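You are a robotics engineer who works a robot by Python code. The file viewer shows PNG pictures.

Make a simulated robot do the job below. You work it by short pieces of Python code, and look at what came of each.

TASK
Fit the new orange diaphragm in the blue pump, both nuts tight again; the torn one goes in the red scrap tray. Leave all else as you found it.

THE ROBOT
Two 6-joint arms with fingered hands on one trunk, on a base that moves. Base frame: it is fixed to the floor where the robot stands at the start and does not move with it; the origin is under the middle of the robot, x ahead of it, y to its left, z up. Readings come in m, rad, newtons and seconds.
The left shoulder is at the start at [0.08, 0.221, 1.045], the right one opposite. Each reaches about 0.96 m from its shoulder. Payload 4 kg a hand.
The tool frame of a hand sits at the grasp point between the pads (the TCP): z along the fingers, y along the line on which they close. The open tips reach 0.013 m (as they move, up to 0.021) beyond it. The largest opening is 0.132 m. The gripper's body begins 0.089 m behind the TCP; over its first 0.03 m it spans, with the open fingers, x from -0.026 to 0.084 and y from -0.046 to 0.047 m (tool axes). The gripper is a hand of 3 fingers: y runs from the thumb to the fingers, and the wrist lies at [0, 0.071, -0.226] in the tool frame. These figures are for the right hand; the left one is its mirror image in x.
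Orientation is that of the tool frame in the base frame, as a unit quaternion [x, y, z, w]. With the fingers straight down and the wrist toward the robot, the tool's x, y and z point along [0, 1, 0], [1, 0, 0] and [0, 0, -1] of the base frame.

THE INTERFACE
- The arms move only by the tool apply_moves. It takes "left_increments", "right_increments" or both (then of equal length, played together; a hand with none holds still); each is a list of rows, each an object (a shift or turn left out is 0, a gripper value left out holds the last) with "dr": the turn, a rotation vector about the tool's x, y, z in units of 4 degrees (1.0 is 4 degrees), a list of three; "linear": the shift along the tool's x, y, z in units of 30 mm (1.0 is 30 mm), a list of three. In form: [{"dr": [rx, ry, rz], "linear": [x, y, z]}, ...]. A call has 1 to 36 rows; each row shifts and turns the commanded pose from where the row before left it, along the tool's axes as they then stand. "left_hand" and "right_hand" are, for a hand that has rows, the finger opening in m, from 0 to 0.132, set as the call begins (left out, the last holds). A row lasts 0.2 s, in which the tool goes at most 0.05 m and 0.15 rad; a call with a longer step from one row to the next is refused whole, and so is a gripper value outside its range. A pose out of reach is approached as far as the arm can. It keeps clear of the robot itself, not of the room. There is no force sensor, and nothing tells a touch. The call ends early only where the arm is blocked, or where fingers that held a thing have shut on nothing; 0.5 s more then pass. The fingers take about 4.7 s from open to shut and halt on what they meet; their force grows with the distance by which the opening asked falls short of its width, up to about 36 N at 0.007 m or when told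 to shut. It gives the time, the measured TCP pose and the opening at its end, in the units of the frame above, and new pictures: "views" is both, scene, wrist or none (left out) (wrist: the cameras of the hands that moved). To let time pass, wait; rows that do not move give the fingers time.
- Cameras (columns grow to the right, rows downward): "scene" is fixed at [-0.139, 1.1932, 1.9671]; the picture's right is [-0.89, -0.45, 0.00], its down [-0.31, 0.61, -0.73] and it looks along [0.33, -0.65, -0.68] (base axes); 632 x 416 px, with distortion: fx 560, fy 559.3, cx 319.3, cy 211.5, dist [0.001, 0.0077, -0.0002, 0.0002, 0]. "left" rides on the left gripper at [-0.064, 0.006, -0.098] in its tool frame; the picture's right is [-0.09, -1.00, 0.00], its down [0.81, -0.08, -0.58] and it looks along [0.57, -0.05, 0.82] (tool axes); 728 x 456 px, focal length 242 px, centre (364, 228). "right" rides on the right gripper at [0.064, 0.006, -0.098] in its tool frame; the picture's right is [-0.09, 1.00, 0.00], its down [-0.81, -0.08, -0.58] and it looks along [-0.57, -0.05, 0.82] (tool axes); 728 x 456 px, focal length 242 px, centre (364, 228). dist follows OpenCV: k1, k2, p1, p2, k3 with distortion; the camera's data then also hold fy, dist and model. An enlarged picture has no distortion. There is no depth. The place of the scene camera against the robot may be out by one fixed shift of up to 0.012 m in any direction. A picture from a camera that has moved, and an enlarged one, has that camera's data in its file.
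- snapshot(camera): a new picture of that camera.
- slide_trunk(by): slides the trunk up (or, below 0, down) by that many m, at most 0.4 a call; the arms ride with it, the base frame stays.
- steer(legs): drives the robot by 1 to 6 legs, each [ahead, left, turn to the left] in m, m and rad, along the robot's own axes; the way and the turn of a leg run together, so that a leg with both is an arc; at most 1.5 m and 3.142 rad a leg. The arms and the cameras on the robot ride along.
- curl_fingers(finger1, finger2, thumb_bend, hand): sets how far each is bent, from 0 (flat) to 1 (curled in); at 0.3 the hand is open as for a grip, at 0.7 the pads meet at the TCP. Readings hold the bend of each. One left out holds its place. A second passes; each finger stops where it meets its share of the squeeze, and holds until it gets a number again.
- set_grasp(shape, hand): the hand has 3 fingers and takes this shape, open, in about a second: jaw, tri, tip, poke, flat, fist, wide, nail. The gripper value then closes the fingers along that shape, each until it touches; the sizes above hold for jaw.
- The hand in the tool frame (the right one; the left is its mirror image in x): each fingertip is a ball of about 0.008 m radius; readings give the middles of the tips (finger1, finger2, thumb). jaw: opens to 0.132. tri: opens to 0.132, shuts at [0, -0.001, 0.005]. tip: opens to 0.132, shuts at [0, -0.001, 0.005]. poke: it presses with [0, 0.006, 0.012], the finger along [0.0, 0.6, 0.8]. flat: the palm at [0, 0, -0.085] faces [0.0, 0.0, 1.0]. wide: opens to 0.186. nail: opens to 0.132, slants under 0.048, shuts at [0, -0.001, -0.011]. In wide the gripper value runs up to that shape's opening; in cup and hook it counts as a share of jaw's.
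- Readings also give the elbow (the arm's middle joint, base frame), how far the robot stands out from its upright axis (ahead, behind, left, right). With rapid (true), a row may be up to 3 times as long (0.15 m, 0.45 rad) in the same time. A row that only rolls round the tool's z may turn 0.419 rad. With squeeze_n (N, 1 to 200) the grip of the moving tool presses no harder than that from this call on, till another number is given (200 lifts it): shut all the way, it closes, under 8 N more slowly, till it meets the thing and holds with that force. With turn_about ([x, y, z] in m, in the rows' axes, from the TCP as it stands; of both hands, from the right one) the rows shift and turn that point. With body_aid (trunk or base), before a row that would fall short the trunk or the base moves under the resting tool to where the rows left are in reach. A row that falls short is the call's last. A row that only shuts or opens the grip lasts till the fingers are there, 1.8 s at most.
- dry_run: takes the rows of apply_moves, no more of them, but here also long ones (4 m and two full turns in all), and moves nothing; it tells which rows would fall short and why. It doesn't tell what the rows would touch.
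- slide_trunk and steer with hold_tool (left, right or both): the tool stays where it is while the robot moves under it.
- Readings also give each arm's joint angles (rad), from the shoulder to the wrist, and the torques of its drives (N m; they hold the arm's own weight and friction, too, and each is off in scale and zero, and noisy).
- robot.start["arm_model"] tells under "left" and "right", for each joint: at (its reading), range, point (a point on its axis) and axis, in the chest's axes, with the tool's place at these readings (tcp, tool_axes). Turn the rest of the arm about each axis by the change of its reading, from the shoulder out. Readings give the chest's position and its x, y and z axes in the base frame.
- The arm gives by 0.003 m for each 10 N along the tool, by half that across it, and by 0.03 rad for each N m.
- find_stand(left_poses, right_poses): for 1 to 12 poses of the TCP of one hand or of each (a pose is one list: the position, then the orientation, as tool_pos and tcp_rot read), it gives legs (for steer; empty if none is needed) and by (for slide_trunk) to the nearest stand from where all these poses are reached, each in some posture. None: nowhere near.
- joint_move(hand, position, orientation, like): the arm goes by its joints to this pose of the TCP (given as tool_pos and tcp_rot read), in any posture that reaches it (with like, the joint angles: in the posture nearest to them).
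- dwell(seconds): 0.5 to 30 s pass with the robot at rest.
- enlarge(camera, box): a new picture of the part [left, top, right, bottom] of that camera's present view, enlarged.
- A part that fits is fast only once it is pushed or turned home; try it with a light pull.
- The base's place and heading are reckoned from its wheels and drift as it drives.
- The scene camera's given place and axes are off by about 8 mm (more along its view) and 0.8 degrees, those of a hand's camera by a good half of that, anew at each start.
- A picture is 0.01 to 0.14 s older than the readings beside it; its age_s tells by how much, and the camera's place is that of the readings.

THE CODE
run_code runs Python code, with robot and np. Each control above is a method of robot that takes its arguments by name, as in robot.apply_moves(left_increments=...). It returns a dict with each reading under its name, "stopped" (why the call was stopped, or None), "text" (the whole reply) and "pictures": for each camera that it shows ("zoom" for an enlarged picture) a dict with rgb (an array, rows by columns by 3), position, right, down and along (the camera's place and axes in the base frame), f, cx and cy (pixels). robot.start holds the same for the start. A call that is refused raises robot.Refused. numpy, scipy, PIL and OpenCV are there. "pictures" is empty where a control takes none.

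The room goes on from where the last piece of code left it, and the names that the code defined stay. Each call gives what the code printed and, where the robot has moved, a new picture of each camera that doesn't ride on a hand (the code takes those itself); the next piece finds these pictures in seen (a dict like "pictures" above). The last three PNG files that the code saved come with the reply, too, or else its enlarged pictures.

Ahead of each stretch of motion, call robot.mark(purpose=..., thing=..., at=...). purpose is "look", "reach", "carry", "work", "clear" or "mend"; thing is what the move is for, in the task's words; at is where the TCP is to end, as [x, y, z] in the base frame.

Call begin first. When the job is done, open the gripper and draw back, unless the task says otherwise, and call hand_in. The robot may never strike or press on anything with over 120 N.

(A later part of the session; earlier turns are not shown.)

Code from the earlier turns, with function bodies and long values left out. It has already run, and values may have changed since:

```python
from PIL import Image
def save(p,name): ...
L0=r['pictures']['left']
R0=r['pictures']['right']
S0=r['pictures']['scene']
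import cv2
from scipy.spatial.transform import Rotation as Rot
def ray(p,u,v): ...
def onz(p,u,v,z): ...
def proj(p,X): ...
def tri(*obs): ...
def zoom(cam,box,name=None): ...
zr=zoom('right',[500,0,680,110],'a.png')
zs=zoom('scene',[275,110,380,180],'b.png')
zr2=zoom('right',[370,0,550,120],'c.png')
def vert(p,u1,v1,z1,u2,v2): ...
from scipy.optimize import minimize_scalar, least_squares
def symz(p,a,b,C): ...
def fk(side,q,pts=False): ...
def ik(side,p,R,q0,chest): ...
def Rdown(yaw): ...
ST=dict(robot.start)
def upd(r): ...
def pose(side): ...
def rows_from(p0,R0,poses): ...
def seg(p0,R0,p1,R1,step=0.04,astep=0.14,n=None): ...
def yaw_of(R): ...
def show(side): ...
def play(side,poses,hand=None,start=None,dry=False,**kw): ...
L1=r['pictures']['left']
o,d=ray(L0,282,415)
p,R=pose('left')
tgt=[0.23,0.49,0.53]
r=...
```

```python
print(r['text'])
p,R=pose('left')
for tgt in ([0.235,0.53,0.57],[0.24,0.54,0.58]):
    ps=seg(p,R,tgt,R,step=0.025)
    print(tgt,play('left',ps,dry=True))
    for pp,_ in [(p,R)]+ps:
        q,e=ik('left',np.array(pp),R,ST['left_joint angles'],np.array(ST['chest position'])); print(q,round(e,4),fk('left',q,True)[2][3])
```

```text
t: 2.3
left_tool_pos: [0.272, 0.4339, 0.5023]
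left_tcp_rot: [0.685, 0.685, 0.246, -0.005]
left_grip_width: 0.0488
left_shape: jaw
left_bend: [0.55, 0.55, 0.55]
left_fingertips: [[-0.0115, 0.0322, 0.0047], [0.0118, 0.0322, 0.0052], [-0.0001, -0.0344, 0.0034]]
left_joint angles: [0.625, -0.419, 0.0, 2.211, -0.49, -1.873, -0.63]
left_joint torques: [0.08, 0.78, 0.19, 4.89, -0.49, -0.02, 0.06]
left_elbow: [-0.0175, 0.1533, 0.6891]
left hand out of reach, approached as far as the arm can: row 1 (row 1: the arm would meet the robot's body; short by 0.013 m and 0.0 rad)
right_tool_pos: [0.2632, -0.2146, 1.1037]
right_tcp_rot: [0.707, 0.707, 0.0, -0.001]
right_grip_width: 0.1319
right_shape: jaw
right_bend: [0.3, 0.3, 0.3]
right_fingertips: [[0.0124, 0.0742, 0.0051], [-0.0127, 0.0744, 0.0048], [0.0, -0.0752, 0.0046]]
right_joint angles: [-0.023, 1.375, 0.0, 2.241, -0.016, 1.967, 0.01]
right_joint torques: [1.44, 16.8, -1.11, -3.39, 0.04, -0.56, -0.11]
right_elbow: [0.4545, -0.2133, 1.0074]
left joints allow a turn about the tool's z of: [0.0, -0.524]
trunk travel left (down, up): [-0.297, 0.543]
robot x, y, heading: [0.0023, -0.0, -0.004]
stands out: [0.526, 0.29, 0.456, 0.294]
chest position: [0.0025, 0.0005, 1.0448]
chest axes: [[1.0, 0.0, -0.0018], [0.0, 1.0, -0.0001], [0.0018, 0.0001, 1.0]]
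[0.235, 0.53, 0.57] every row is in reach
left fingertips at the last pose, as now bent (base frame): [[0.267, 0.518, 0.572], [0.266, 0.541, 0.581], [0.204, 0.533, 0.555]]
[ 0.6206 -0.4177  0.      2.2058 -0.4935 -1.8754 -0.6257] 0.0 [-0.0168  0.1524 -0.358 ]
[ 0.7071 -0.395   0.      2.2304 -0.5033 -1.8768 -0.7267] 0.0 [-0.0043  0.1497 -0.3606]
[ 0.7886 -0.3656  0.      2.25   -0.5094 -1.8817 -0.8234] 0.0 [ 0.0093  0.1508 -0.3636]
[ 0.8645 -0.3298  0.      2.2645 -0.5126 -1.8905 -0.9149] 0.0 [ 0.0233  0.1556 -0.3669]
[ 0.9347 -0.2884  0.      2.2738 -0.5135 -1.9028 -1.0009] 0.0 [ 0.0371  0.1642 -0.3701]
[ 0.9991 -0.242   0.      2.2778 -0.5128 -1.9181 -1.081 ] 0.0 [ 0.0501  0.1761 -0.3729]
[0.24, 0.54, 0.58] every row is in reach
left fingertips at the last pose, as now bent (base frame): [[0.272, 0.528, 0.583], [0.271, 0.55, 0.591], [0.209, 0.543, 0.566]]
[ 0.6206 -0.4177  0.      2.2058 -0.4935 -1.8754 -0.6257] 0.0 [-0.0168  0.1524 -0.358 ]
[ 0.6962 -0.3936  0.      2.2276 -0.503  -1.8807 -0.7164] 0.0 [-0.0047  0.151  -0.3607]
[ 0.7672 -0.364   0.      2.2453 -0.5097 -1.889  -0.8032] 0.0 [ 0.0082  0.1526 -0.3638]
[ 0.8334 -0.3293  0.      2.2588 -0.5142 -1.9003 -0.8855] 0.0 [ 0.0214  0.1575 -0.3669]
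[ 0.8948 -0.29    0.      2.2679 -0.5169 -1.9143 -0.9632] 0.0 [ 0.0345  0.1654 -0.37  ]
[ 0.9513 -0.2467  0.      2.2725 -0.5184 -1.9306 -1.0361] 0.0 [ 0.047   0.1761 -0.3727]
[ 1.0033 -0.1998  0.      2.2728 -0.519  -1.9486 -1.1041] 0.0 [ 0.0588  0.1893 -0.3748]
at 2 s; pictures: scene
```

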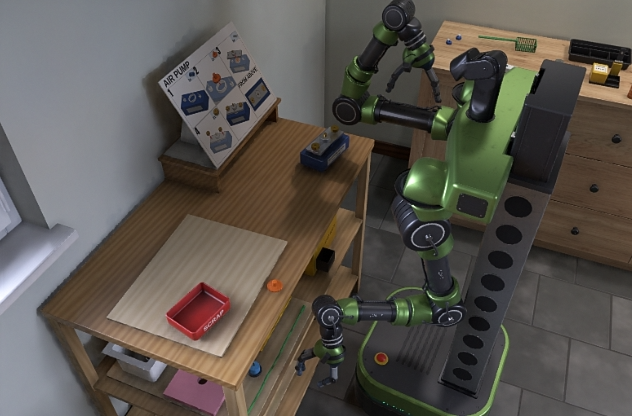

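```python
p,R=pose('left'); tgt=[0.23,0.55,0.58]
ps=[(np.array(x),R) for x in ([0.273,0.452,0.512],[0.271,0.475,0.526],[0.263,0.50,0.543],[0.25,0.525,0.56],tgt)]
for pp,_ in ps:
    q,e=ik('left',np.array(pp),R,ST['left_joint angles'],np.array(ST['chest position'])); print(q,round(e,4),fk('left',q,True)[2][3])
t=play('left',ps,dry=True); print(t)
if t.startswith('every'):
    robot.mark(purpose="clear",thing="left hand out from under the table edge",at=tgt)
    r=play('left',ps)
if np.linalg.norm(pose('left')[0]-tgt)<0.01:
    robot.mark(purpose="reach",thing="first nut of the pump",at=[0.263,-0.215,1.64])
    r=upd(robot.slide_trunk(by=0.4)); print(r['stopped'],r['trunk travel left (down, up)'])
    if not r['stopped']:
        r=upd(robot.slide_trunk(by=round(r['trunk travel left (down, up)'][1]-0.004,3)))
print(r['text'])
L2=robot.snapshot(camera='left')['pictures']['left'];save(L2,'a.png')
```

```text
[ 0.6804 -0.3801  0.      2.2088 -0.5019 -1.8833 -0.6996] 0.0 [-0.002   0.1554 -0.3622]
[ 0.7569 -0.3337  0.      2.2168 -0.5103 -1.8953 -0.795 ] 0.0 [ 0.0156  0.161  -0.3666]
[ 0.8471 -0.2866  0.      2.2315 -0.5158 -1.9074 -0.9053] 0.0 [ 0.0327  0.1685 -0.3702]
[ 0.9432 -0.2398  0.      2.245  -0.5158 -1.9163 -1.0184] 0.0 [ 0.0482  0.1784 -0.373 ]
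[ 1.0519 -0.1904  0.      2.2644 -0.5101 -1.9286 -1.1444] 0.0 [ 0.0621  0.1914 -0.3751]
every row is in reach
left fingertips at the last pose, as now bent (base frame): [[0.262, 0.538, 0.583], [0.261, 0.561, 0.591], [0.199, 0.553, 0.566]]
left t 3.9 stop None p [0.2289 0.5502 0.5798] yaw -3.8 z [ 0.3333  0.341  -0.879 ] w 0.0492
   tips [[-0.0124, 0.0326, 0.0046], [0.0122, 0.0324, 0.0049], [-0.0001, -0.0344, 0.0034]] q [1.059, -0.19, 0.0, 2.271, -0.501, -1.929, -1.152] tau [-0.37, 5.69, -0.02, 4.87, -0.4, 0.24, 0.04]
None [-0.697, 0.143]
t: 11.7
left_tool_pos: [0.23, 0.5486, 1.1187]
left_tcp_rot: [0.685, 0.686, 0.247, -0.005]
left_grip_width: 0.0492
left_shape: jaw
left_bend: [0.55, 0.55, 0.55]
left_fingertips: [[-0.0124, 0.0326, 0.0046], [0.0122, 0.0324, 0.0049], [-0.0001, -0.0344, 0.0034]]
left_joint angles: [1.058, -0.192, 0.0, 2.271, -0.504, -1.929, -1.148]
left_joint torques: [0.34, 6.17, 0.18, 5.04, -0.37, 0.11, -0.02]
left_elbow: [0.0638, 0.1915, 1.2084]
right_tool_pos: [0.264, -0.2157, 1.6427]
right_tcp_rot: [0.707, 0.707, 0.0, -0.001]
right_grip_width: 0.1319
right_shape: jaw
right_bend: [0.3, 0.3, 0.3]
right_fingertips: [[0.0124, 0.0742, 0.0051], [-0.0127, 0.0744, 0.0048], [0.0, -0.0752, 0.0046]]
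right_joint angles: [-0.021, 1.375, 0.0, 2.243, -0.016, 1.965, 0.01]
right_joint torques: [0.97, 17.36, -1.01, -3.97, -0.01, -0.48, -0.03]
right_elbow: [0.4574, -0.214, 1.5459]
trunk travel left (down, up): [-0.836, 0.004]
robot x, y, heading: [0.0023, -0.0, -0.004]
stands out: [0.527, 0.29, 0.571, 0.293]
chest position: [0.0032, 0.0008, 1.5833]
chest axes: [[1.0, 0.0, -0.002], [0.0, 1.0, -0.0004], [0.002, 0.0004, 1.0]]
at 12 s; pictures: scene, a.png
```

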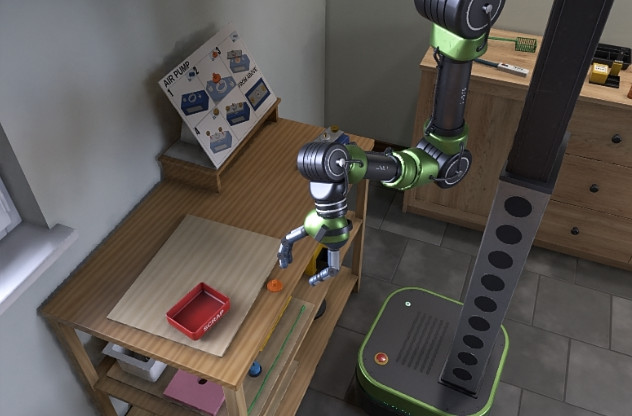

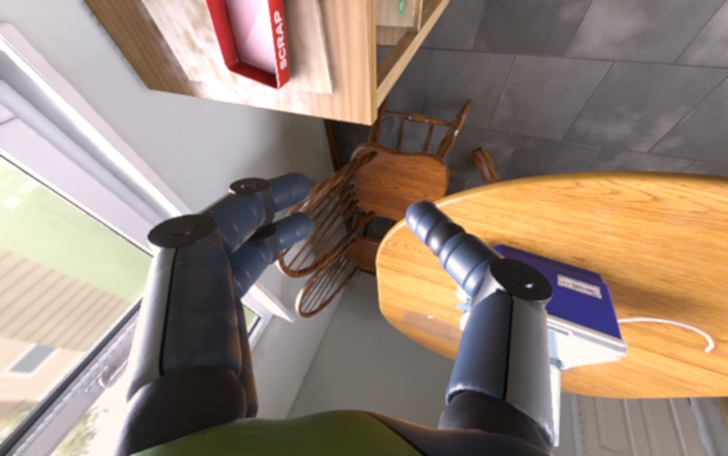

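```python
def chest(): return np.array(ST['chest position'])
tgt=np.array([0.515,-0.215,0.99])
q,e=ik('right',tgt,Rdown(-160),[0,0.05,0,1.5,0.25,-.9,2.7],chest()); print(q,e)
robot.mark(purpose="reach",thing="first nut of the pump",at=tgt.tolist())
try:
    r=upd(robot.joint_move(hand='right',position=tgt.tolist(),orientation=Rot.from_matrix(Rdown(-160)).as_quat().tolist(),like=q.tolist()))
    print(r['text'])
    R1=robot.snapshot(camera='right')['pictures']['right'];save(R1,'a.png')
except robot.Refused as ex: print('refused',ex)
```

```text
[ 0.0519 -0.0394  0.      1.7432  0.2905 -1.0661  2.6838] 2.207541001541863e-12
t: 18.4
left_tool_pos: [0.23, 0.5495, 1.1189]
left_tcp_rot: [0.685, 0.686, 0.247, -0.005]
left_grip_width: 0.0492
left_shape: jaw
left_bend: [0.55, 0.55, 0.55]
left_fingertips: [[-0.0124, 0.0326, 0.0046], [0.0122, 0.0324, 0.0049], [-0.0001, -0.0344, 0.0034]]
left_joint angles: [1.056, -0.19, 0.0, 2.271, -0.506, -1.93, -1.147]
left_joint torques: [0.18, 5.61, 0.14, 4.67, -0.37, 0.2, -0.01]
left_elbow: [0.0638, 0.1915, 1.2084]
right_tool_pos: [0.5151, -0.2147, 0.9894]
right_tcp_rot: [0.819, -0.573, 0.002, 0.001]
right_grip_width: 0.1319
right_shape: jaw
right_bend: [0.3, 0.3, 0.3]
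right_fingertips: [[0.0124, 0.0742, 0.0051], [-0.0127, 0.0744, 0.0048], [0.0, -0.0752, 0.0046]]
right_joint angles: [0.051, -0.037, 0.0, 1.745, 0.29, -1.068, 2.684]
right_joint torques: [2.22, 7.33, -0.93, 6.43, 0.51, 0.48, -0.06]
right_elbow: [0.1005, -0.2243, 1.2061]
trunk travel left (down, up): [-0.836, 0.004]
robot x, y, heading: [0.0023, -0.0, -0.004]
stands out: [0.6, 0.29, 0.572, 0.304]
chest position: [0.0021, 0.0005, 1.5834]
chest axes: [[1.0, 0.0, -0.0013], [0.0, 1.0, -0.0003], [0.0013, 0.0003, 1.0]]
at 18 s; pictures: scene, a.png
```

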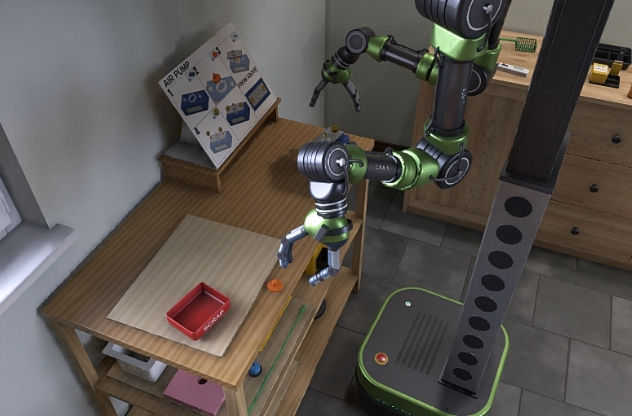

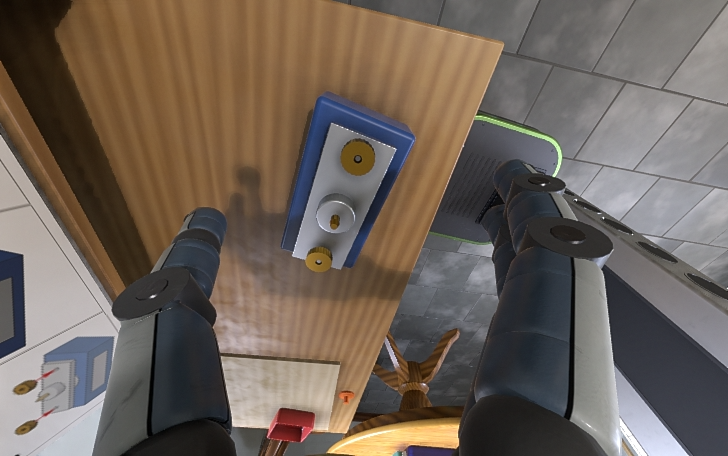

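```python
def tagged(p,side):
    p=dict(p); p['tcp'],p['R']=pose(side); p['tips']=np.array(ST[side+'_fingertips']); return p
def zc(cam,u,v,w=120,name=None):
    W,H=(632,416) if cam=='scene' else (728,456)
    h=w*H/W
    u=min(max(u,w/2),W-w/2); v=min(max(v,h/2),H-h/2)
    p=zoom(cam,[u-w/2,v-h/2,u+w/2,v+h/2],name)
    return p if cam=='scene' else tagged(p,cam)
def snap(cam,name=None):
    p=robot.snapshot(camera=cam)['pictures'][cam]
    if name: save(p,name)
    return p if cam=='scene' else tagged(p,cam)
R1=tagged(R1,'right')
z1B=zc('right',358,150,128,'a.png'); z1A=zc('right',326,238,144,'b.png'); z1=zc('right',350,185,320,'c.png')
for k in ('position','right','down','along'):
    print(k,R1['R'].T@(R1[k]-(R1['tcp'] if k=='position' else 0)))
```

```text
position [ 0.064   0.0048 -0.0967]
right [-0.0908  0.9958 -0.0011]
down [-0.813  -0.0747 -0.5776]
along [-0.5752 -0.0516  0.8164]
at 18 s; pictures: a.png, b.png, c.png
```

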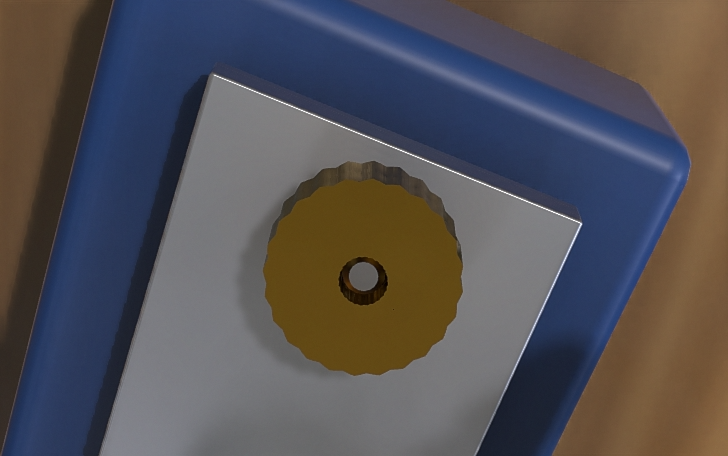

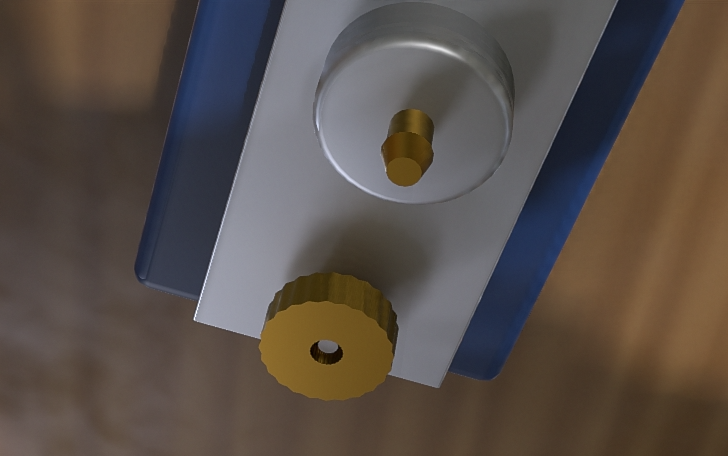

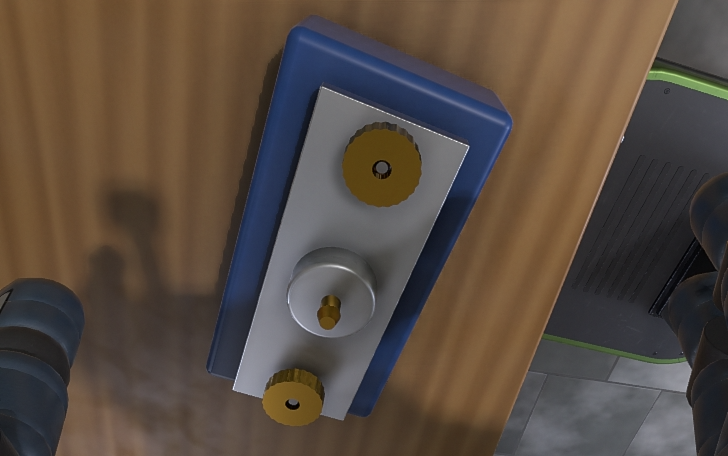

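```python
print('spigot',tri((zr,535,133),(z1A,403.5,171.5)),tri((zs,302.5,134.5),(z1A,403.5,171.5)))
print('B',tri((zs,358,103),(z1B,363.5,281)),'A',tri((zs,244,207),(z1A,326.5,352)))
for z in (0.895,0.90,0.905,0.91,0.915):
    A=onz(z1A,326.5,352,z);B=onz(z1B,363.5,281,z)
    print(z,A,B,np.linalg.norm(A-B),'dia',np.linalg.norm(onz(z1B,263,272,z)-onz(z1B,463,285,z)),'hole',np.linalg.norm(onz(z1B,339,281,z)-onz(z1B,388,281,z)),'stud',np.linalg.norm(onz(z1B,349,276,z)-onz(z1B,378,276,z)))
print('table corner',tri((S0,374,140.5),(R1,503,43)), 'diaph',tri((S0,274.5,285.5),(R1,346,396)))
print('left corner',tri((S0,235.5,386),(L2,372,124)))
```

```text
spigot (array([ 0.5254, -0.1522,  0.9081]), [0.002588114328034147, 0.0025881143280341475]) (array([ 0.5277, -0.1563,  0.9179]), [0.0006274256996516684, 0.0006274256996516025])
B (array([ 0.5214, -0.2138,  0.9056]), [0.0007649242687785177, 0.0007649242687787067]) A (array([ 0.534 , -0.0989,  0.9042]), [0.0006976667082945632, 0.0006976667082944374])
0.895 [ 0.5335 -0.0903  0.895 ] [ 0.52   -0.2104  0.895 ] 0.12092635992927497 dia 0.028307828380440898 hole 0.006934252866839483 stud 0.004095254834890603
0.9 [ 0.5334 -0.0951  0.9   ] [ 0.5203 -0.2121  0.9   ] 0.11776736411085091 dia 0.027568334431108583 hole 0.006753107285156086 stud 0.003988273256131646
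0.905 [ 0.5334 -0.1     0.905 ] [ 0.5206 -0.2139  0.905 ] 0.11460836829242677 dia 0.026828840481776157 hole 0.006571961703472768 stud 0.003881291677372789
0.91 [ 0.5334 -0.1048  0.91  ] [ 0.5209 -0.2156  0.91  ] 0.11144937247400268 dia 0.02608934653244395 hole 0.006390816121789356 stud 0.003774310098613946
0.915 [ 0.5333 -0.1097  0.915 ] [ 0.5213 -0.2173  0.915 ] 0.10829037665557854 dia 0.025349852583111634 hole 0.006209670540105952 stud 0.0036673285198549816
table corner (array([ 0.4179, -0.3176,  0.8202]), [0.00027223455659181327, 0.00027223455659192315]) diaph (array([0.3954, 0.4089, 0.8289]), [0.0023625484208140957, 0.002362548420814023])
left corner (array([0.3277, 0.6946, 0.8204]), [0.00023961345222023517, 0.00023961345222021327])
at 18 s; pictures: none, as the robot has not moved
```

```python
def sphere_outline(p,C,r,n=90):
    d=C-p['position'];L=np.linalg.norm(d);d/=L
    a=np.cross(d,[0,0,1.]);a/=np.linalg.norm(a);b=np.cross(d,a)
    s=r/L;c=np.sqrt(1-s*s)
    return np.array([proj(p,p['position']+c*d+s*(np.cos(t)*a+np.sin(t)*b)) for t in np.linspace(0,2*np.pi,n)])
def draw(p,curves,name,gain=1.0):
    im=np.clip(p['rgb'].astype(float)*gain,0,255).astype(np.uint8).copy()
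    for c in curves:
        for u,v in np.atleast_2d(c):
            if abs(u)<5000 and abs(v)<5000: cv2.circle(im,(int(round(u)),int(round(v))),1,(255,0,0),-1)
    Image.fromarray(im).save(name)
def tipcurves(p,r=0.008): return [sphere_outline(p,p['tcp']+p['R']@t,r,50) for t in p['tips']]
t1T=zc('right',203,228,128); t1F=zc('right',510,195,160)
draw(t1T,tipcurves(t1T),'a.png',1.6); draw(t1F,tipcurves(t1F),'b.png',1.8)
```

```text
at 18 s; pictures: a.png, b.png
```

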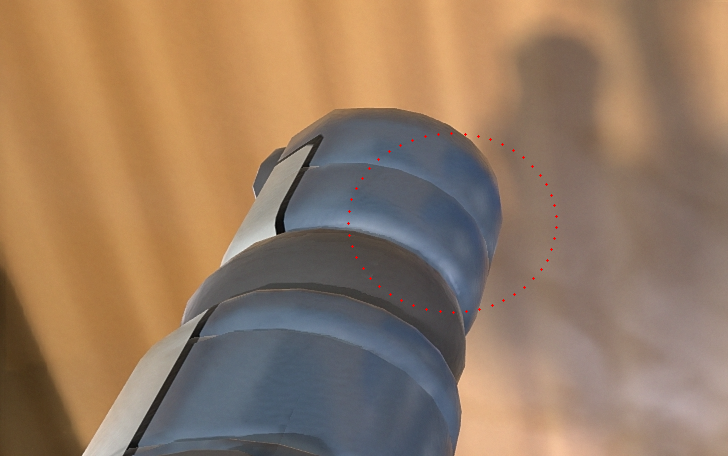

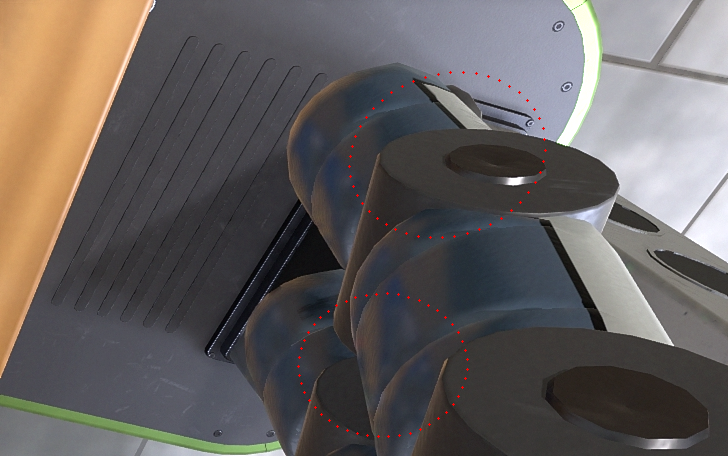

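```python
print(R1['position'],z1A['position'],z1B['position'])
CMD={'right':(np.array([0.515,-0.215,0.99]),Rdown(-160))}
tgt=np.array([0.5155,-0.2145,0.932])
robot.mark(purpose="reach",thing="first nut of the pump",at=tgt.tolist())
r=play('right',seg(*CMD['right'],tgt,Rdown(-160),n=12),hand=0.042,start=CMD['right']); CMD['right']=(tgt,Rdown(-160))
```

```text
[ 0.5323 -0.2761  1.0864] [ 0.5323 -0.2761  1.0864] [ 0.5323 -0.2761  1.0864]
right t 21.2 stop None p [ 0.5158 -0.2143  0.9339] yaw -160.0 z [ 0.0033 -0.0023 -1.    ] w 0.0423
   tips [[0.0119, 0.0286, 0.0046], [-0.0121, 0.0282, 0.0043], [-0.0001, -0.0304, 0.0031]] q [0.051, -0.026, 0.0, 1.567, 0.323, -0.908, 2.623] tau [1.13, 8.68, -1.08, 5.56, 0.38, 0.53, -0.17]
at 21 s; pictures: scene
```

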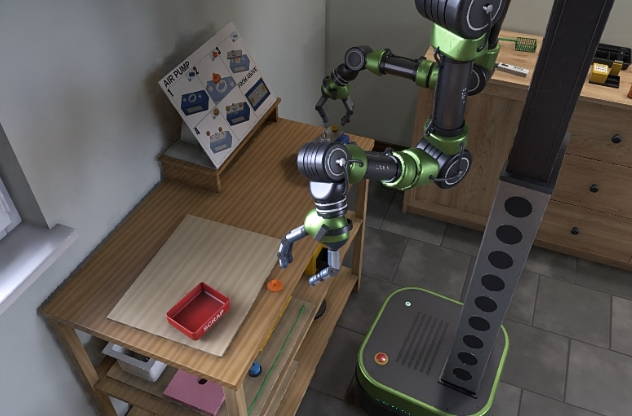

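```python
R2=snap('right','a.png'); print(R2['position'],R2['R'].T@(R2['position']-R2['tcp']),Rdown(-160).T@(R2['position']-tgt))
z2B=zc('right',362,200,200); draw(z2B,tipcurves(z2B),'b.png',1.3)
z2A=zc('right',325,300,200,'c.png')
```

```text
[ 0.532  -0.276   1.0284] [ 0.0638  0.0057 -0.0943] [ 0.0634  0.0055 -0.0964]
at 21 s; pictures: a.png, b.png, c.png
```

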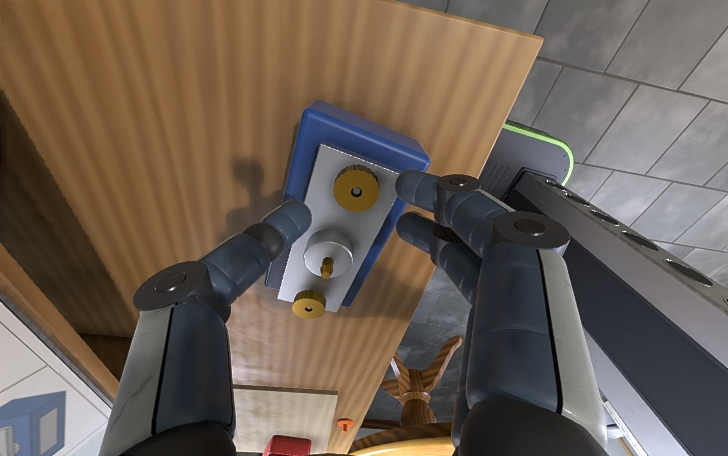

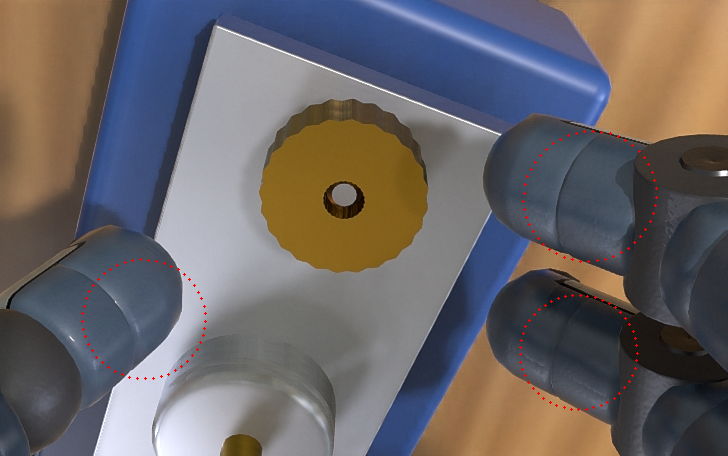

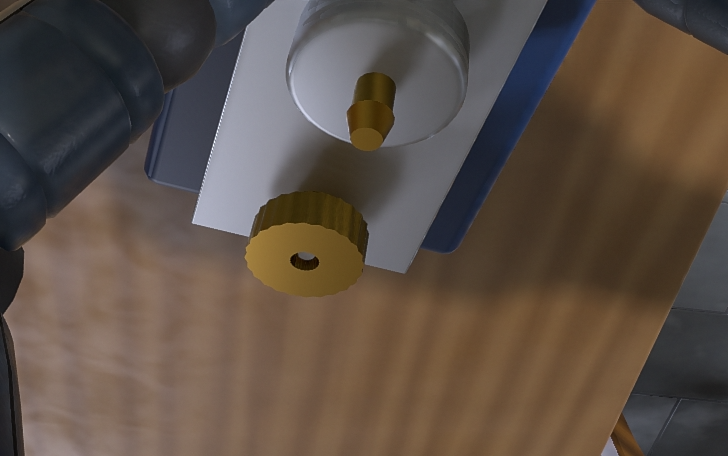

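```python
def Rc(p): return np.array([p['right'],p['down'],p['along']]).T
def orth(M): return Rot.from_matrix(M).as_matrix()
h=np.array([-0.9958,-0.0915,0]); al=h*np.sin(np.radians(35.1))+np.array([0,0,np.cos(np.radians(35.1))]); rt=np.array([-0.0915,0.9958,0])
MR={'right':orth(np.array([rt,np.cross(al,rt),al]).T)}; MP={'right':np.array([0.064,0.0059,-0.0977]),'left':np.array([-0.064,0.0059,-0.0977])}
al2=al*[-1,1,1]; rt2=np.array([-0.0915,-0.9958,0]); MR['left']=orth(np.array([rt2,np.cross(al2,rt2),al2]).T)
def tcp_cam(p,side):
    R=orth(Rc(p))@MR[side].T; return np.array(p['position'])-R@MP[side],R
CAL={'right':np.zeros(6),'left':np.zeros(6)}
def corr(p,side,c=None):
    c=CAL[side] if c is None else c
    t,R=tcp_cam(p,side); q=dict(p); M=R@Rot.from_rotvec(c[3:6]).as_matrix()@MR[side]
    q['position']=t+R@(MP[side]+c[:3]); q['right'],q['down'],q['along']=M.T; q['tcp']=t;q['R']=R
    return q
for p in (R0,R1,R2):
    t,R=tcp_cam(p,'right'); print(t,yaw_of(R),R[:,2])
tipobs=[(z2B,[0,-0.0304,0.0033],[(110,226),(135,229),(160,243),(175,262),(182,285),(180,305)]),
(z2B,[0.012,0.0284,0.0045],[(535,115),(510,127),(492,147),(483,175),(487,200),(500,222),(520,238)]),
(z2B,[-0.012,0.0284,0.0045],[(540,269),(510,281),(493,300),(486,322),(490,345),(503,365)]),
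(t1T,[0,-0.0752,0.0044],[(345,108),(390,108),(430,115),(470,142),(495,175),(502,215),(497,245)]),
(t1F,[0.012,0.0742,0.005],[(400,63),(350,72),(315,95),(293,125),(287,155),(295,190)]),
(t1F,[-0.012,0.0742,0.005],[(300,273),(262,293),(246,325),(248,360)])]
def tipres(obs,side,c,rad):
    out=[]
    for p,t,pts in obs:
        q=corr(p,side,c); C=q['tcp']+q['R']@np.array(t)
        for u,v in pts:
            o,d=ray(q,u,v); out.append(np.linalg.norm(np.cross(C-o,d))-(rad[0] if t[0]==0 else rad[1]))
    return np.array(out)
f=lambda x:np.r_[tipres(tipobs,'right',x[:6],x[6:])/0.0004,x[:3]/0.004,x[3:6]/0.007,(x[6:]-0.008)/0.0005]
s=least_squares(f,np.r_[np.zeros(6),0.008,0.008],x_scale=0.001); print(s.x,(tipres(tipobs,'right',s.x[:6],s.x[6:])*1000).round(1)); print(np.sqrt(np.diag(np.linalg.inv(s.jac.T@s.jac))))
CAL['right']=s.x[:6]
cr=lambda p:corr(p,'right')
print('B',tri((cr(z1B),363.5,281),(cr(z2B),343.5,200)))
print('A',tri((cr(z1A),326.5,352),(cr(z2A),304.5,261)))
print('spig',tri((cr(z1A),403.5,171.5),(cr(z2A),366.5,139)),tri((cr(z1A),403.5,171.5),(cr(z2A),366.5,139),(cr(zr),535,133)))
print('cov',tri((cr(z1A),194,320),(cr(z2A),192,223)),tri((cr(z1A),439,388),(cr(z2A),405,273)),tri((cr(z1B),212,73),(cr(z2B),216,25)))
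```

```text
[ 0.2641 -0.2136  1.1032] -0.06363660215594563 [-0.0024 -0.0002 -1.    ]
[ 0.5159 -0.2141  0.9886] -159.91558738021834 [ 0.0004 -0.0012 -1.    ]
[ 0.5155 -0.214   0.9306] -159.9507036625094 [-0.0012 -0.0014 -1.    ]
[-0.0014  0.0033 -0.0004 -0.0081 -0.005  -0.0059  0.0088  0.0081] [ 0.5  0.4  0.3  0.2  0.  -0.2 -0.4 -0.3 -0.1  0.1  0.1  0.3  0.5  0.4
  0.1  0.  -0.  -0.2 -0.4  0.2 -0.3 -0.2 -0.4 -0.2 -0.1  0.3 -0.2 -0.2
 -0.2  0.   0.1  0.3  0.2  0.3 -0.1 -0.4]
[0.0007 0.0006 0.0006 0.004  0.0064 0.003  0.0002 0.0002]
B (array([ 0.5142, -0.2105,  0.8971]), [8.943616108095755e-05, 8.943616108103243e-05])
A (array([ 0.5269, -0.0923,  0.8984]), [6.780212473202389e-05, 6.780212473208477e-05])
spig (array([ 0.5208, -0.1517,  0.9123]), [0.00012828056969000194, 0.00012828056969004935]) (array([ 0.5214, -0.1557,  0.9175]), [0.000366773864353044, 0.0010900539630455113, 0.0009520522535424517])
cov (array([ 0.5565, -0.0802,  0.8838]), [0.00012147446557104905, 0.00012147446557076783]) (array([ 0.5   , -0.0738,  0.8842]), [2.409096565556713e-05, 2.4090965655618996e-05]) (array([ 0.5409, -0.2277,  0.8792]), [0.00012366389221965743, 0.00012366389221968047])
at 21 s; pictures: none, as the robot has not moved
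```

```python
k2=zc('right',520,60,128,'a.png'); m2=zc('right',320,410,128,'b.png'); sc2=zc('scene',335,115,105,'c.png')
```

```text
at 21 s; pictures: a.png, b.png, c.png
```

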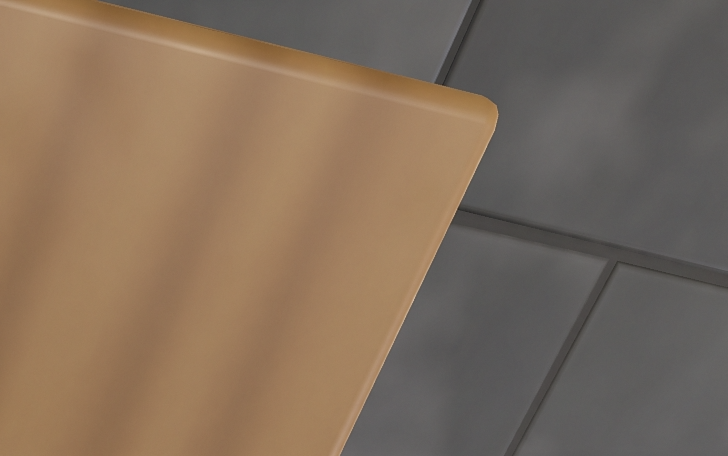

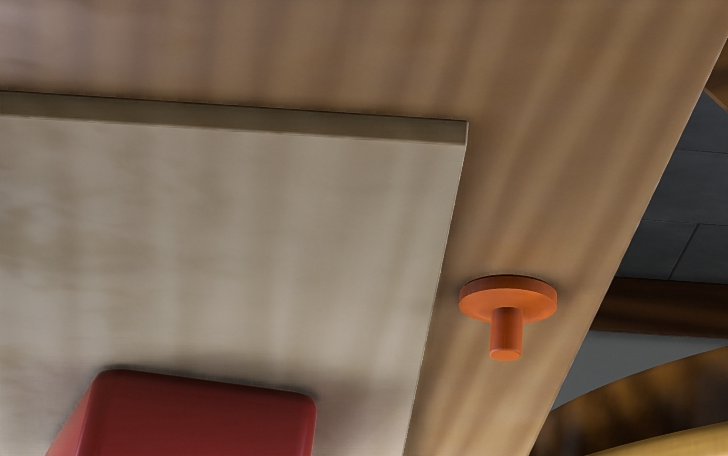

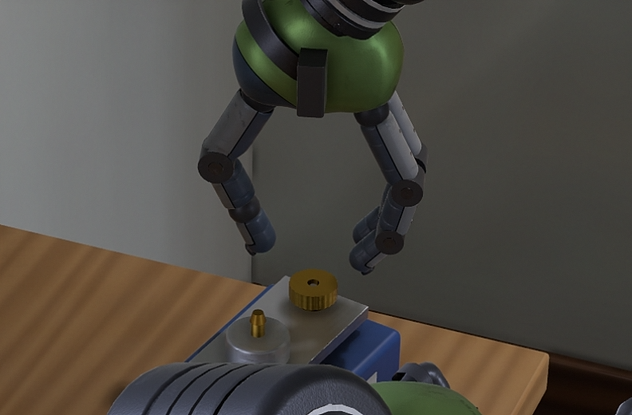

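```python
def pump_pt(P,name):
    cx,cy,th,s,zn,zcv,zsp,hl,hw=P
    a=np.array([np.sin(th),np.cos(th),0]); b=np.array([np.cos(th),-np.sin(th),0]); c=np.array([cx,cy,0]); Z=np.array([0,0,1.])
    return {'A':c+s*a+zn*Z,'B':c-s*a+zn*Z,'S':c+zsp*Z,'Af':c+hl*a+hw*b+zcv*Z,'An':c+hl*a-hw*b+zcv*Z,'Bf':c-hl*a+hw*b+zcv*Z,'Bn':c-hl*a-hw*b+zcv*Z}[name]
def pert(p,d):
    q=dict(p); M=Rot.from_rotvec(d[3:]).as_matrix()@Rc(p); q['position']=p['position']+d[:3]; q['right'],q['down'],q['along']=M.T; return q
t2,Rr2=tcp_cam(R2,'right')
OBS=[('s',zs,{'S':(302.5,134.5),'A':(244,207),'B':(358,103),'Af':(188,227),'An':(272,260),'Bn':(413,128),'Bf':(329,98)}),
('s',sc2,{'B':(313.5,282),'S':(257.5,312)}),
(0,zr,{'S':(535,133)}),
(1,z1A,{'A':(326.5,352),'S':(403.5,171.5),'Af':(194,320),'An':(439,388)}),(1,z1B,{'B':(363.5,281),'Bf':(212,73),'Bn':(581.5,224)}),
(2,z2A,{'A':(304.5,261),'S':(366.5,139),'Af':(192,223),'An':(405,273)}),(2,z2B,{'B':(343.5,200),'Bf':(216,25)})]
FIX=[(sc2,t2+Rr2@[0,-0.0304,0.0033],(263,239)),(sc2,t2+Rr2@[-0.012,0.0284,0.0045],(362,258))]
def BA(sp=0.0004,sr=0.001,verbose=True):
    nv=1+max(o[0] for o in OBS if o[0]!='s')
    def f(x):
        P=x[:9];c=x[9:15];rad=x[15:17];sc=x[17:23];V=x[23:].reshape(nv,6); out=[]
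        for k,p,d in OBS:
            q=pert(p,sc) if k=='s' else pert(corr(p,'right',c),V[k])
            for n,uv in d.items(): out+=list((proj(q,pump_pt(P,n))-uv)/1.0)
        for p,X,uv in FIX: out+=list((proj(pert(p,sc),X)-uv)/2.5)
        return np.r_[out,tipres(tipobs,'right',c,rad)/0.001,c[:3]/0.004,c[3:]/0.006,(rad-0.008)/0.0005,sc[:3]/0.009,sc[3:]/0.012,(V/([sp]*3+[sr]*3)).ravel()]
    x0=np.r_[0.521,-0.155,0.1,0.058,0.902,0.887,0.915,0.073,0.028,CAL['right'],0.008,0.008,np.zeros(6+6*nv)]
    s=least_squares(f,x0,x_scale=0.001); sd=np.sqrt(np.diag(np.linalg.inv(s.jac.T@s.jac)))
    if verbose:
        print('cost',2*s.cost,len(s.fun)-len(x0)); print('P',s.x[:9],sd[:9]); print('cal',s.x[9:17],sd[9:15]); print('scene',s.x[17:23]); print(s.x[23:].reshape(nv,6))
        print('A',pump_pt(s.x[:9],'A'),'B',pump_pt(s.x[:9],'B'))
    return s.x
x=BA(); P=x[:9]; CAL['right']=x[9:15]; SC=x[17:23]
# knurl height
for p,a,b in ((cr(z2A),(308,223),(311,191)),(cr(z1A),(328,302),(331,272)),(cr(z2B),(344,121),(344,99))):
    print(vert(p,*a,P[4],*b))
```

```text
cost 24.134507564851255 77
P [ 0.5216 -0.1543  0.1085  0.0585  0.9014  0.8873  0.9152  0.0732  0.0278] [0.0004 0.0006 0.0033 0.0003 0.0008 0.0008 0.0007 0.0003 0.0001]
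cal [-0.0023  0.0043 -0.0013  0.0009  0.0041 -0.0035  0.0084  0.0082] [0.0005 0.0006 0.0007 0.002  0.0028 0.0032]
scene [-0.0018  0.0075  0.0007  0.0019 -0.0024 -0.0068]
[[-0.     -0.0001 -0.     -0.0001  0.     -0.0001]
 [-0.0004 -0.     -0.0003 -0.0004  0.0003  0.0001]
 [ 0.0004  0.      0.0003  0.0003 -0.0004 -0.    ]]
A [ 0.5279 -0.0962  0.9014] B [ 0.5153 -0.2124  0.9014]
(array([ 0.5286, -0.1106,  0.9014]), array([ 0.5295, -0.1106,  0.8925]))
(array([ 0.5302, -0.1093,  0.9014]), array([ 0.531 , -0.1093,  0.8923]))
(array([ 0.5181, -0.2256,  0.9014]), array([ 0.5183, -0.2255,  0.892 ]))
at 21 s; pictures: none, as the robot has not moved
```

```python
def now(side):
    return tcp_cam(robot.snapshot(camera=side)['pictures'][side],side)
NA=pump_pt(P,'A');NB=pump_pt(P,'B')
OFF=np.array([0,0.0008,0])
def at(c,z,yaw,off=None):
    R=Rdown(yaw); return np.array([c[0],c[1],z])-R@(OFF if off is None else off),R
p0,R0_=now('right'); print(p0)
tgt,Rt=at(NB,0.9018,-160)
robot.mark(purpose="reach",thing="first nut of the pump",at=tgt.tolist())
r=play('right',seg(p0,R0_,tgt,Rt,n=4),start=(p0,R0_))
import time
time.sleep(0.5)
print(now('right'))
z3=zc('right',357,212,160); q=cr(z3); q['tips']=z3['tips']
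def circle(p,C,r,n=48): return np.array([proj(p,np.array(C)+r*np.array([np.cos(t),np.sin(t),0])) for t in np.linspace(0,2*np.pi,n)])
draw(z3,tipcurves(q)+[circle(q,NB,0.0135),proj(q,NB)],'a.png',1.3)
sc3=zc('scene',335,125,80,'b.png')
```

```text
[ 0.5155 -0.214   0.9306]
right t 22.4 stop None p [ 0.5163 -0.2137  0.9037] yaw -159.8 z [ 0.0021 -0.0039 -1.    ] w 0.0423
   tips [[0.0119, 0.0286, 0.0046], [-0.0121, 0.0282, 0.0043], [-0.0001, -0.0304, 0.0031]] q [0.044, -0.01, 0.0, 1.463, 0.342, -0.822, 2.594] tau [1.45, 9.63, -1.21, 5.9, 0.4, 0.56, -0.11]
(array([ 0.5161, -0.2116,  0.9028]), array([[ 0.3429, -0.9394, -0.0016],
       [-0.9394, -0.3429, -0.0013],
       [ 0.0007,  0.0019, -1.    ]]))
at 22 s; pictures: scene, a.png, b.png
```

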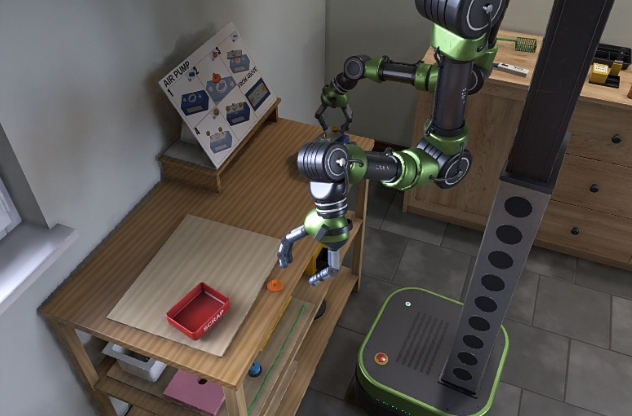

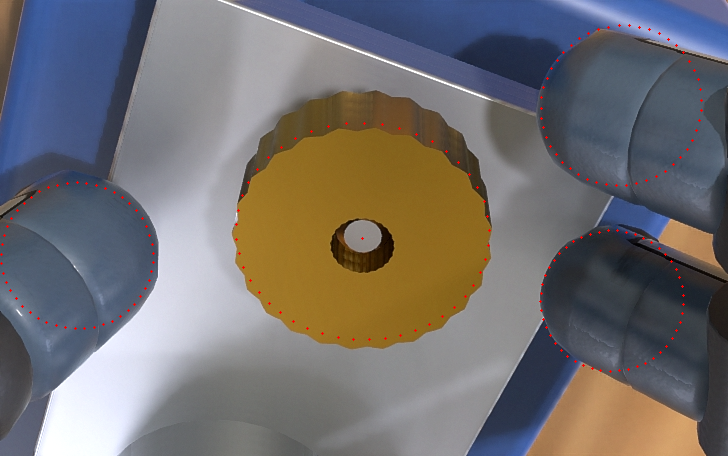

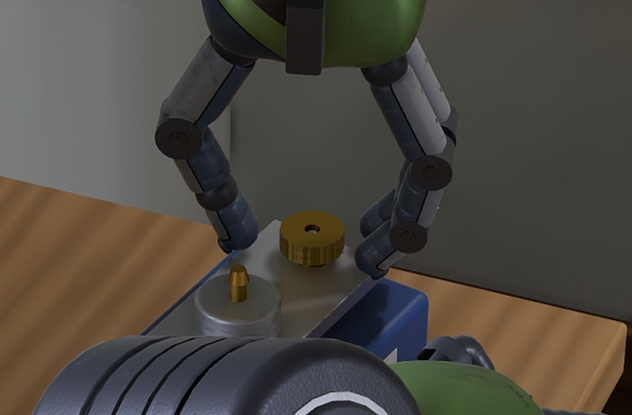

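```python
CMD['right']=(tgt,Rt)
def go(side,poses,hand=None,**kw):
    r=play(side,poses,hand=hand,start=CMD[side],**kw); CMD[side]=(np.array(poses[-1][0],float),poses[-1][1])
    for l in r['text'].split('\n'):
        if 'reach' in l or 'block' in l or 'short' in l or 'nothing' in l or 'hold' in l: print('   !!',l)
    return r
def grip(side,w,n=1,**kw): return go(side,[CMD[side]]*n,hand=w,**kw)
robot.mark(purpose="work",thing="unscrew the first nut",at=tgt.tolist())
r=grip('right',0.0,squeeze_n=25); print(r['text'])
z4=zc('right',357,212,200,'a.png')
```

```text
right t 24.5 stop None p [ 0.517  -0.2127  0.9036] yaw -160.0 z [ 0.0021 -0.0039 -1.    ] w 0.0205
   tips [[0.0125, 0.0178, 0.0049], [-0.0115, 0.0167, 0.0054], [-0.0005, -0.0183, 0.0031]] q [0.044, -0.01, 0.0, 1.461, 0.342, -0.82, 2.594] tau [1.27, 8.2, -0.58, 5.96, 0.51, 0.33, 0.02]
t: 24.5
left_tool_pos: [0.2302, 0.5494, 1.119]
left_tcp_rot: [0.685, 0.686, 0.247, -0.005]
left_grip_width: 0.0492
left_shape: jaw
left_bend: [0.55, 0.55, 0.55]
left_fingertips: [[-0.0124, 0.0326, 0.0046], [0.0122, 0.0324, 0.0049], [-0.0001, -0.0344, 0.0034]]
left_joint angles: [1.056, -0.19, 0.0, 2.271, -0.504, -1.93, -1.148]
left_joint torques: [0.11, 5.31, 0.02, 4.73, -0.36, 0.19, 0.01]
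left_elbow: [0.0638, 0.1915, 1.2084]
right_tool_pos: [0.517, -0.2127, 0.9036]
right_tcp_rot: [0.819, -0.573, 0.002, 0.001]
right_grip_width: 0.0205
right_shape: jaw
right_bend: [0.65, 0.65, 0.64]
right_fingertips: [[0.0125, 0.0178, 0.0049], [-0.0115, 0.0167, 0.0054], [-0.0005, -0.0183, 0.0031]]
right_joint angles: [0.044, -0.01, 0.0, 1.461, 0.342, -0.82, 2.594]
right_joint torques: [1.27, 8.2, -0.58, 5.96, 0.51, 0.33, 0.02]
right_elbow: [0.1157, -0.2205, 1.2068]
right joints allow a turn about the tool's z of: [0.175, -5.76]
trunk travel left (down, up): [-0.836, 0.004]
robot x, y, heading: [0.0023, -0.0, -0.004]
stands out: [0.579, 0.29, 0.571, 0.302]
chest position: [0.0025, 0.0004, 1.5833]
chest axes: [[1.0, 0.0, -0.0016], [0.0, 1.0, -0.0002], [0.0016, 0.0002, 1.0]]
at 24 s; pictures: scene, a.png
```

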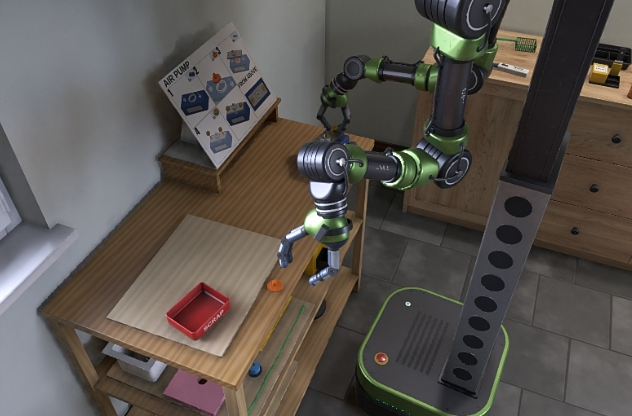

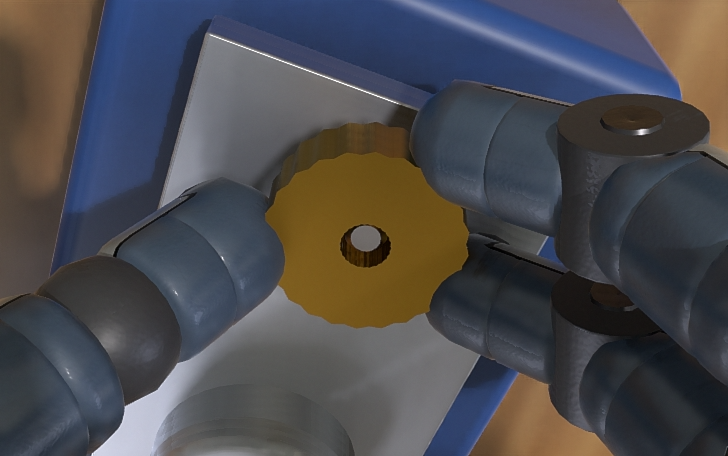

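```python
def arc(c,y0,y1,z0,z1,step=12,off=None):
    n=int(np.ceil(abs(y1-y0)/step)); return [at(c,z0+(z1-z0)*i/n,y0+(y1-y0)*i/n,off) for i in range(1,n+1)]
def pumpcurves(q,P_=None):
    P_=P if P_ is None else P_
    c=[pump_pt(P_,n) for n in ('Af','An','Bn','Bf','Af')]; pts=[]
    for a,b in zip(c[:-1],c[1:]): pts+=[proj(q,a+(b-a)*t) for t in np.linspace(0,1,12) if (a+(b-a)*t-q['position'])@q['along']>0.01]
    return [np.array(pts)]+[proj(q,pump_pt(P_,n)) for n in 'ABS']
ps=arc(NB,-160,-130,0.9018,0.9018,step=6)
robot.mark(purpose="work",thing="unscrew the first nut",at=ps[-1][0].tolist())
r=go('right',ps)
z5=zc('right',357,212,200,'a.png'); w5=zc('right',357,230,400); draw(w5,pumpcurves(cr(w5)),'b.png')
sc5=zc('scene',335,125,80,'c.png')
```

```text
right t 26.2 stop None p [ 0.5151 -0.2122  0.9035] yaw -130.1 z [ 0.0021  0.0056 -1.    ] w 0.0206
   tips [[0.012, 0.0159, 0.0046], [-0.0115, 0.0167, 0.0054], [-0.0001, -0.0162, 0.0026]] q [0.119, 0.051, 0.0, 1.391, 0.651, -1.105, 1.953] tau [1.11, 10.87, -1.09, 6.23, 1.21, 0.02, 0.12]
at 26 s; pictures: scene, a.png, b.png, c.png
```

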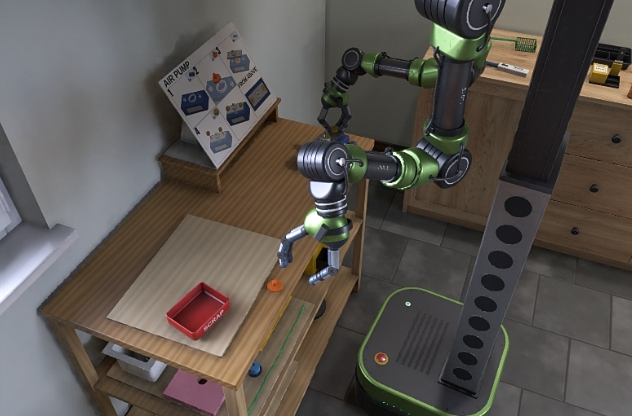

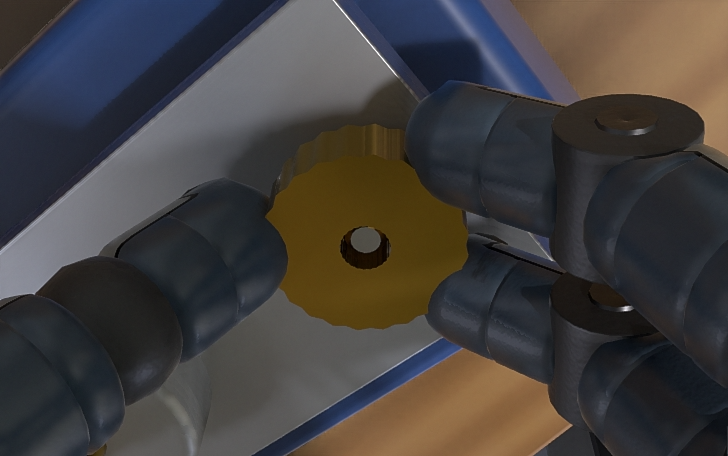

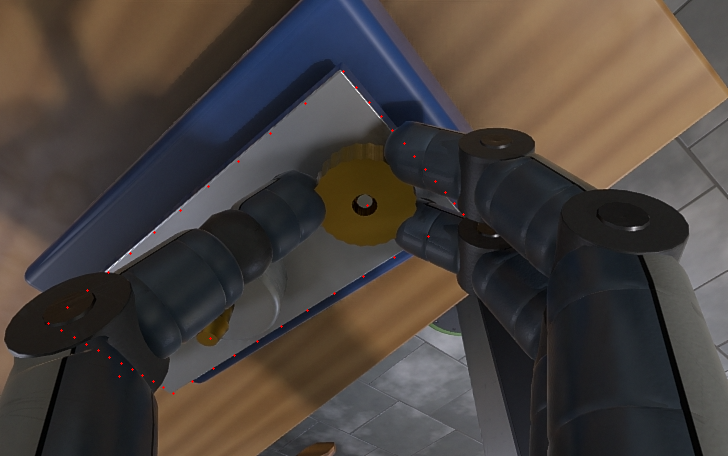

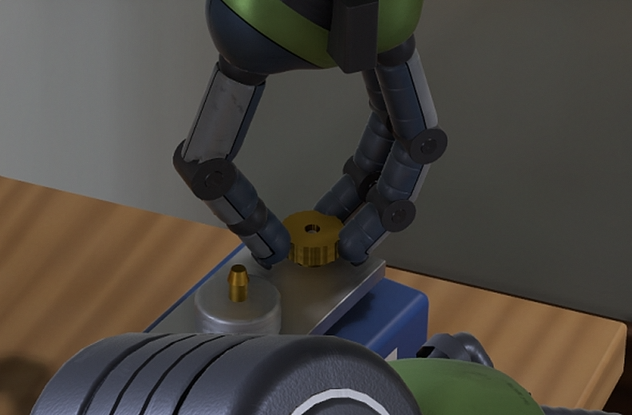

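```python
full=arc(NB,-130,165,0.9018,0.9035)
print(play('right',full,start=CMD['right'],dry=True))
ps=arc(NB,-130,20,0.9018,0.9027)
robot.mark(purpose="work",thing="unscrew the first nut",at=ps[-1][0].tolist())
r=go('right',ps,squeeze_n=15)
z6=zc('right',357,212,200,'a.png'); w6=zc('right',357,200,400); draw(w6,pumpcurves(cr(w6)),'b.png')
sc6=zc('scene',335,125,80,'c.png')
```

```text
every row is in reach
right fingertips at the last pose, as now bent (base frame): [[0.498, -0.221, 0.901], [0.504, -0.198, 0.901], [0.533, -0.218, 0.903]]
right t 29.3 stop None p [ 0.5143 -0.2128  0.9042] yaw 20.0 z [-0.0033  0.0023 -1.    ] w 0.0206
   tips [[0.012, 0.0159, 0.0046], [-0.0121, 0.0157, 0.0039], [0.0001, -0.0177, 0.003]] q [-0.061, 0.391, 0.0, 0.934, -0.199, -1.995, -0.305] tau [0.76, 18.56, -1.26, 6.71, 0.16, -0.18, -0.32]
at 29 s; pictures: scene, a.png, b.png, c.png
```

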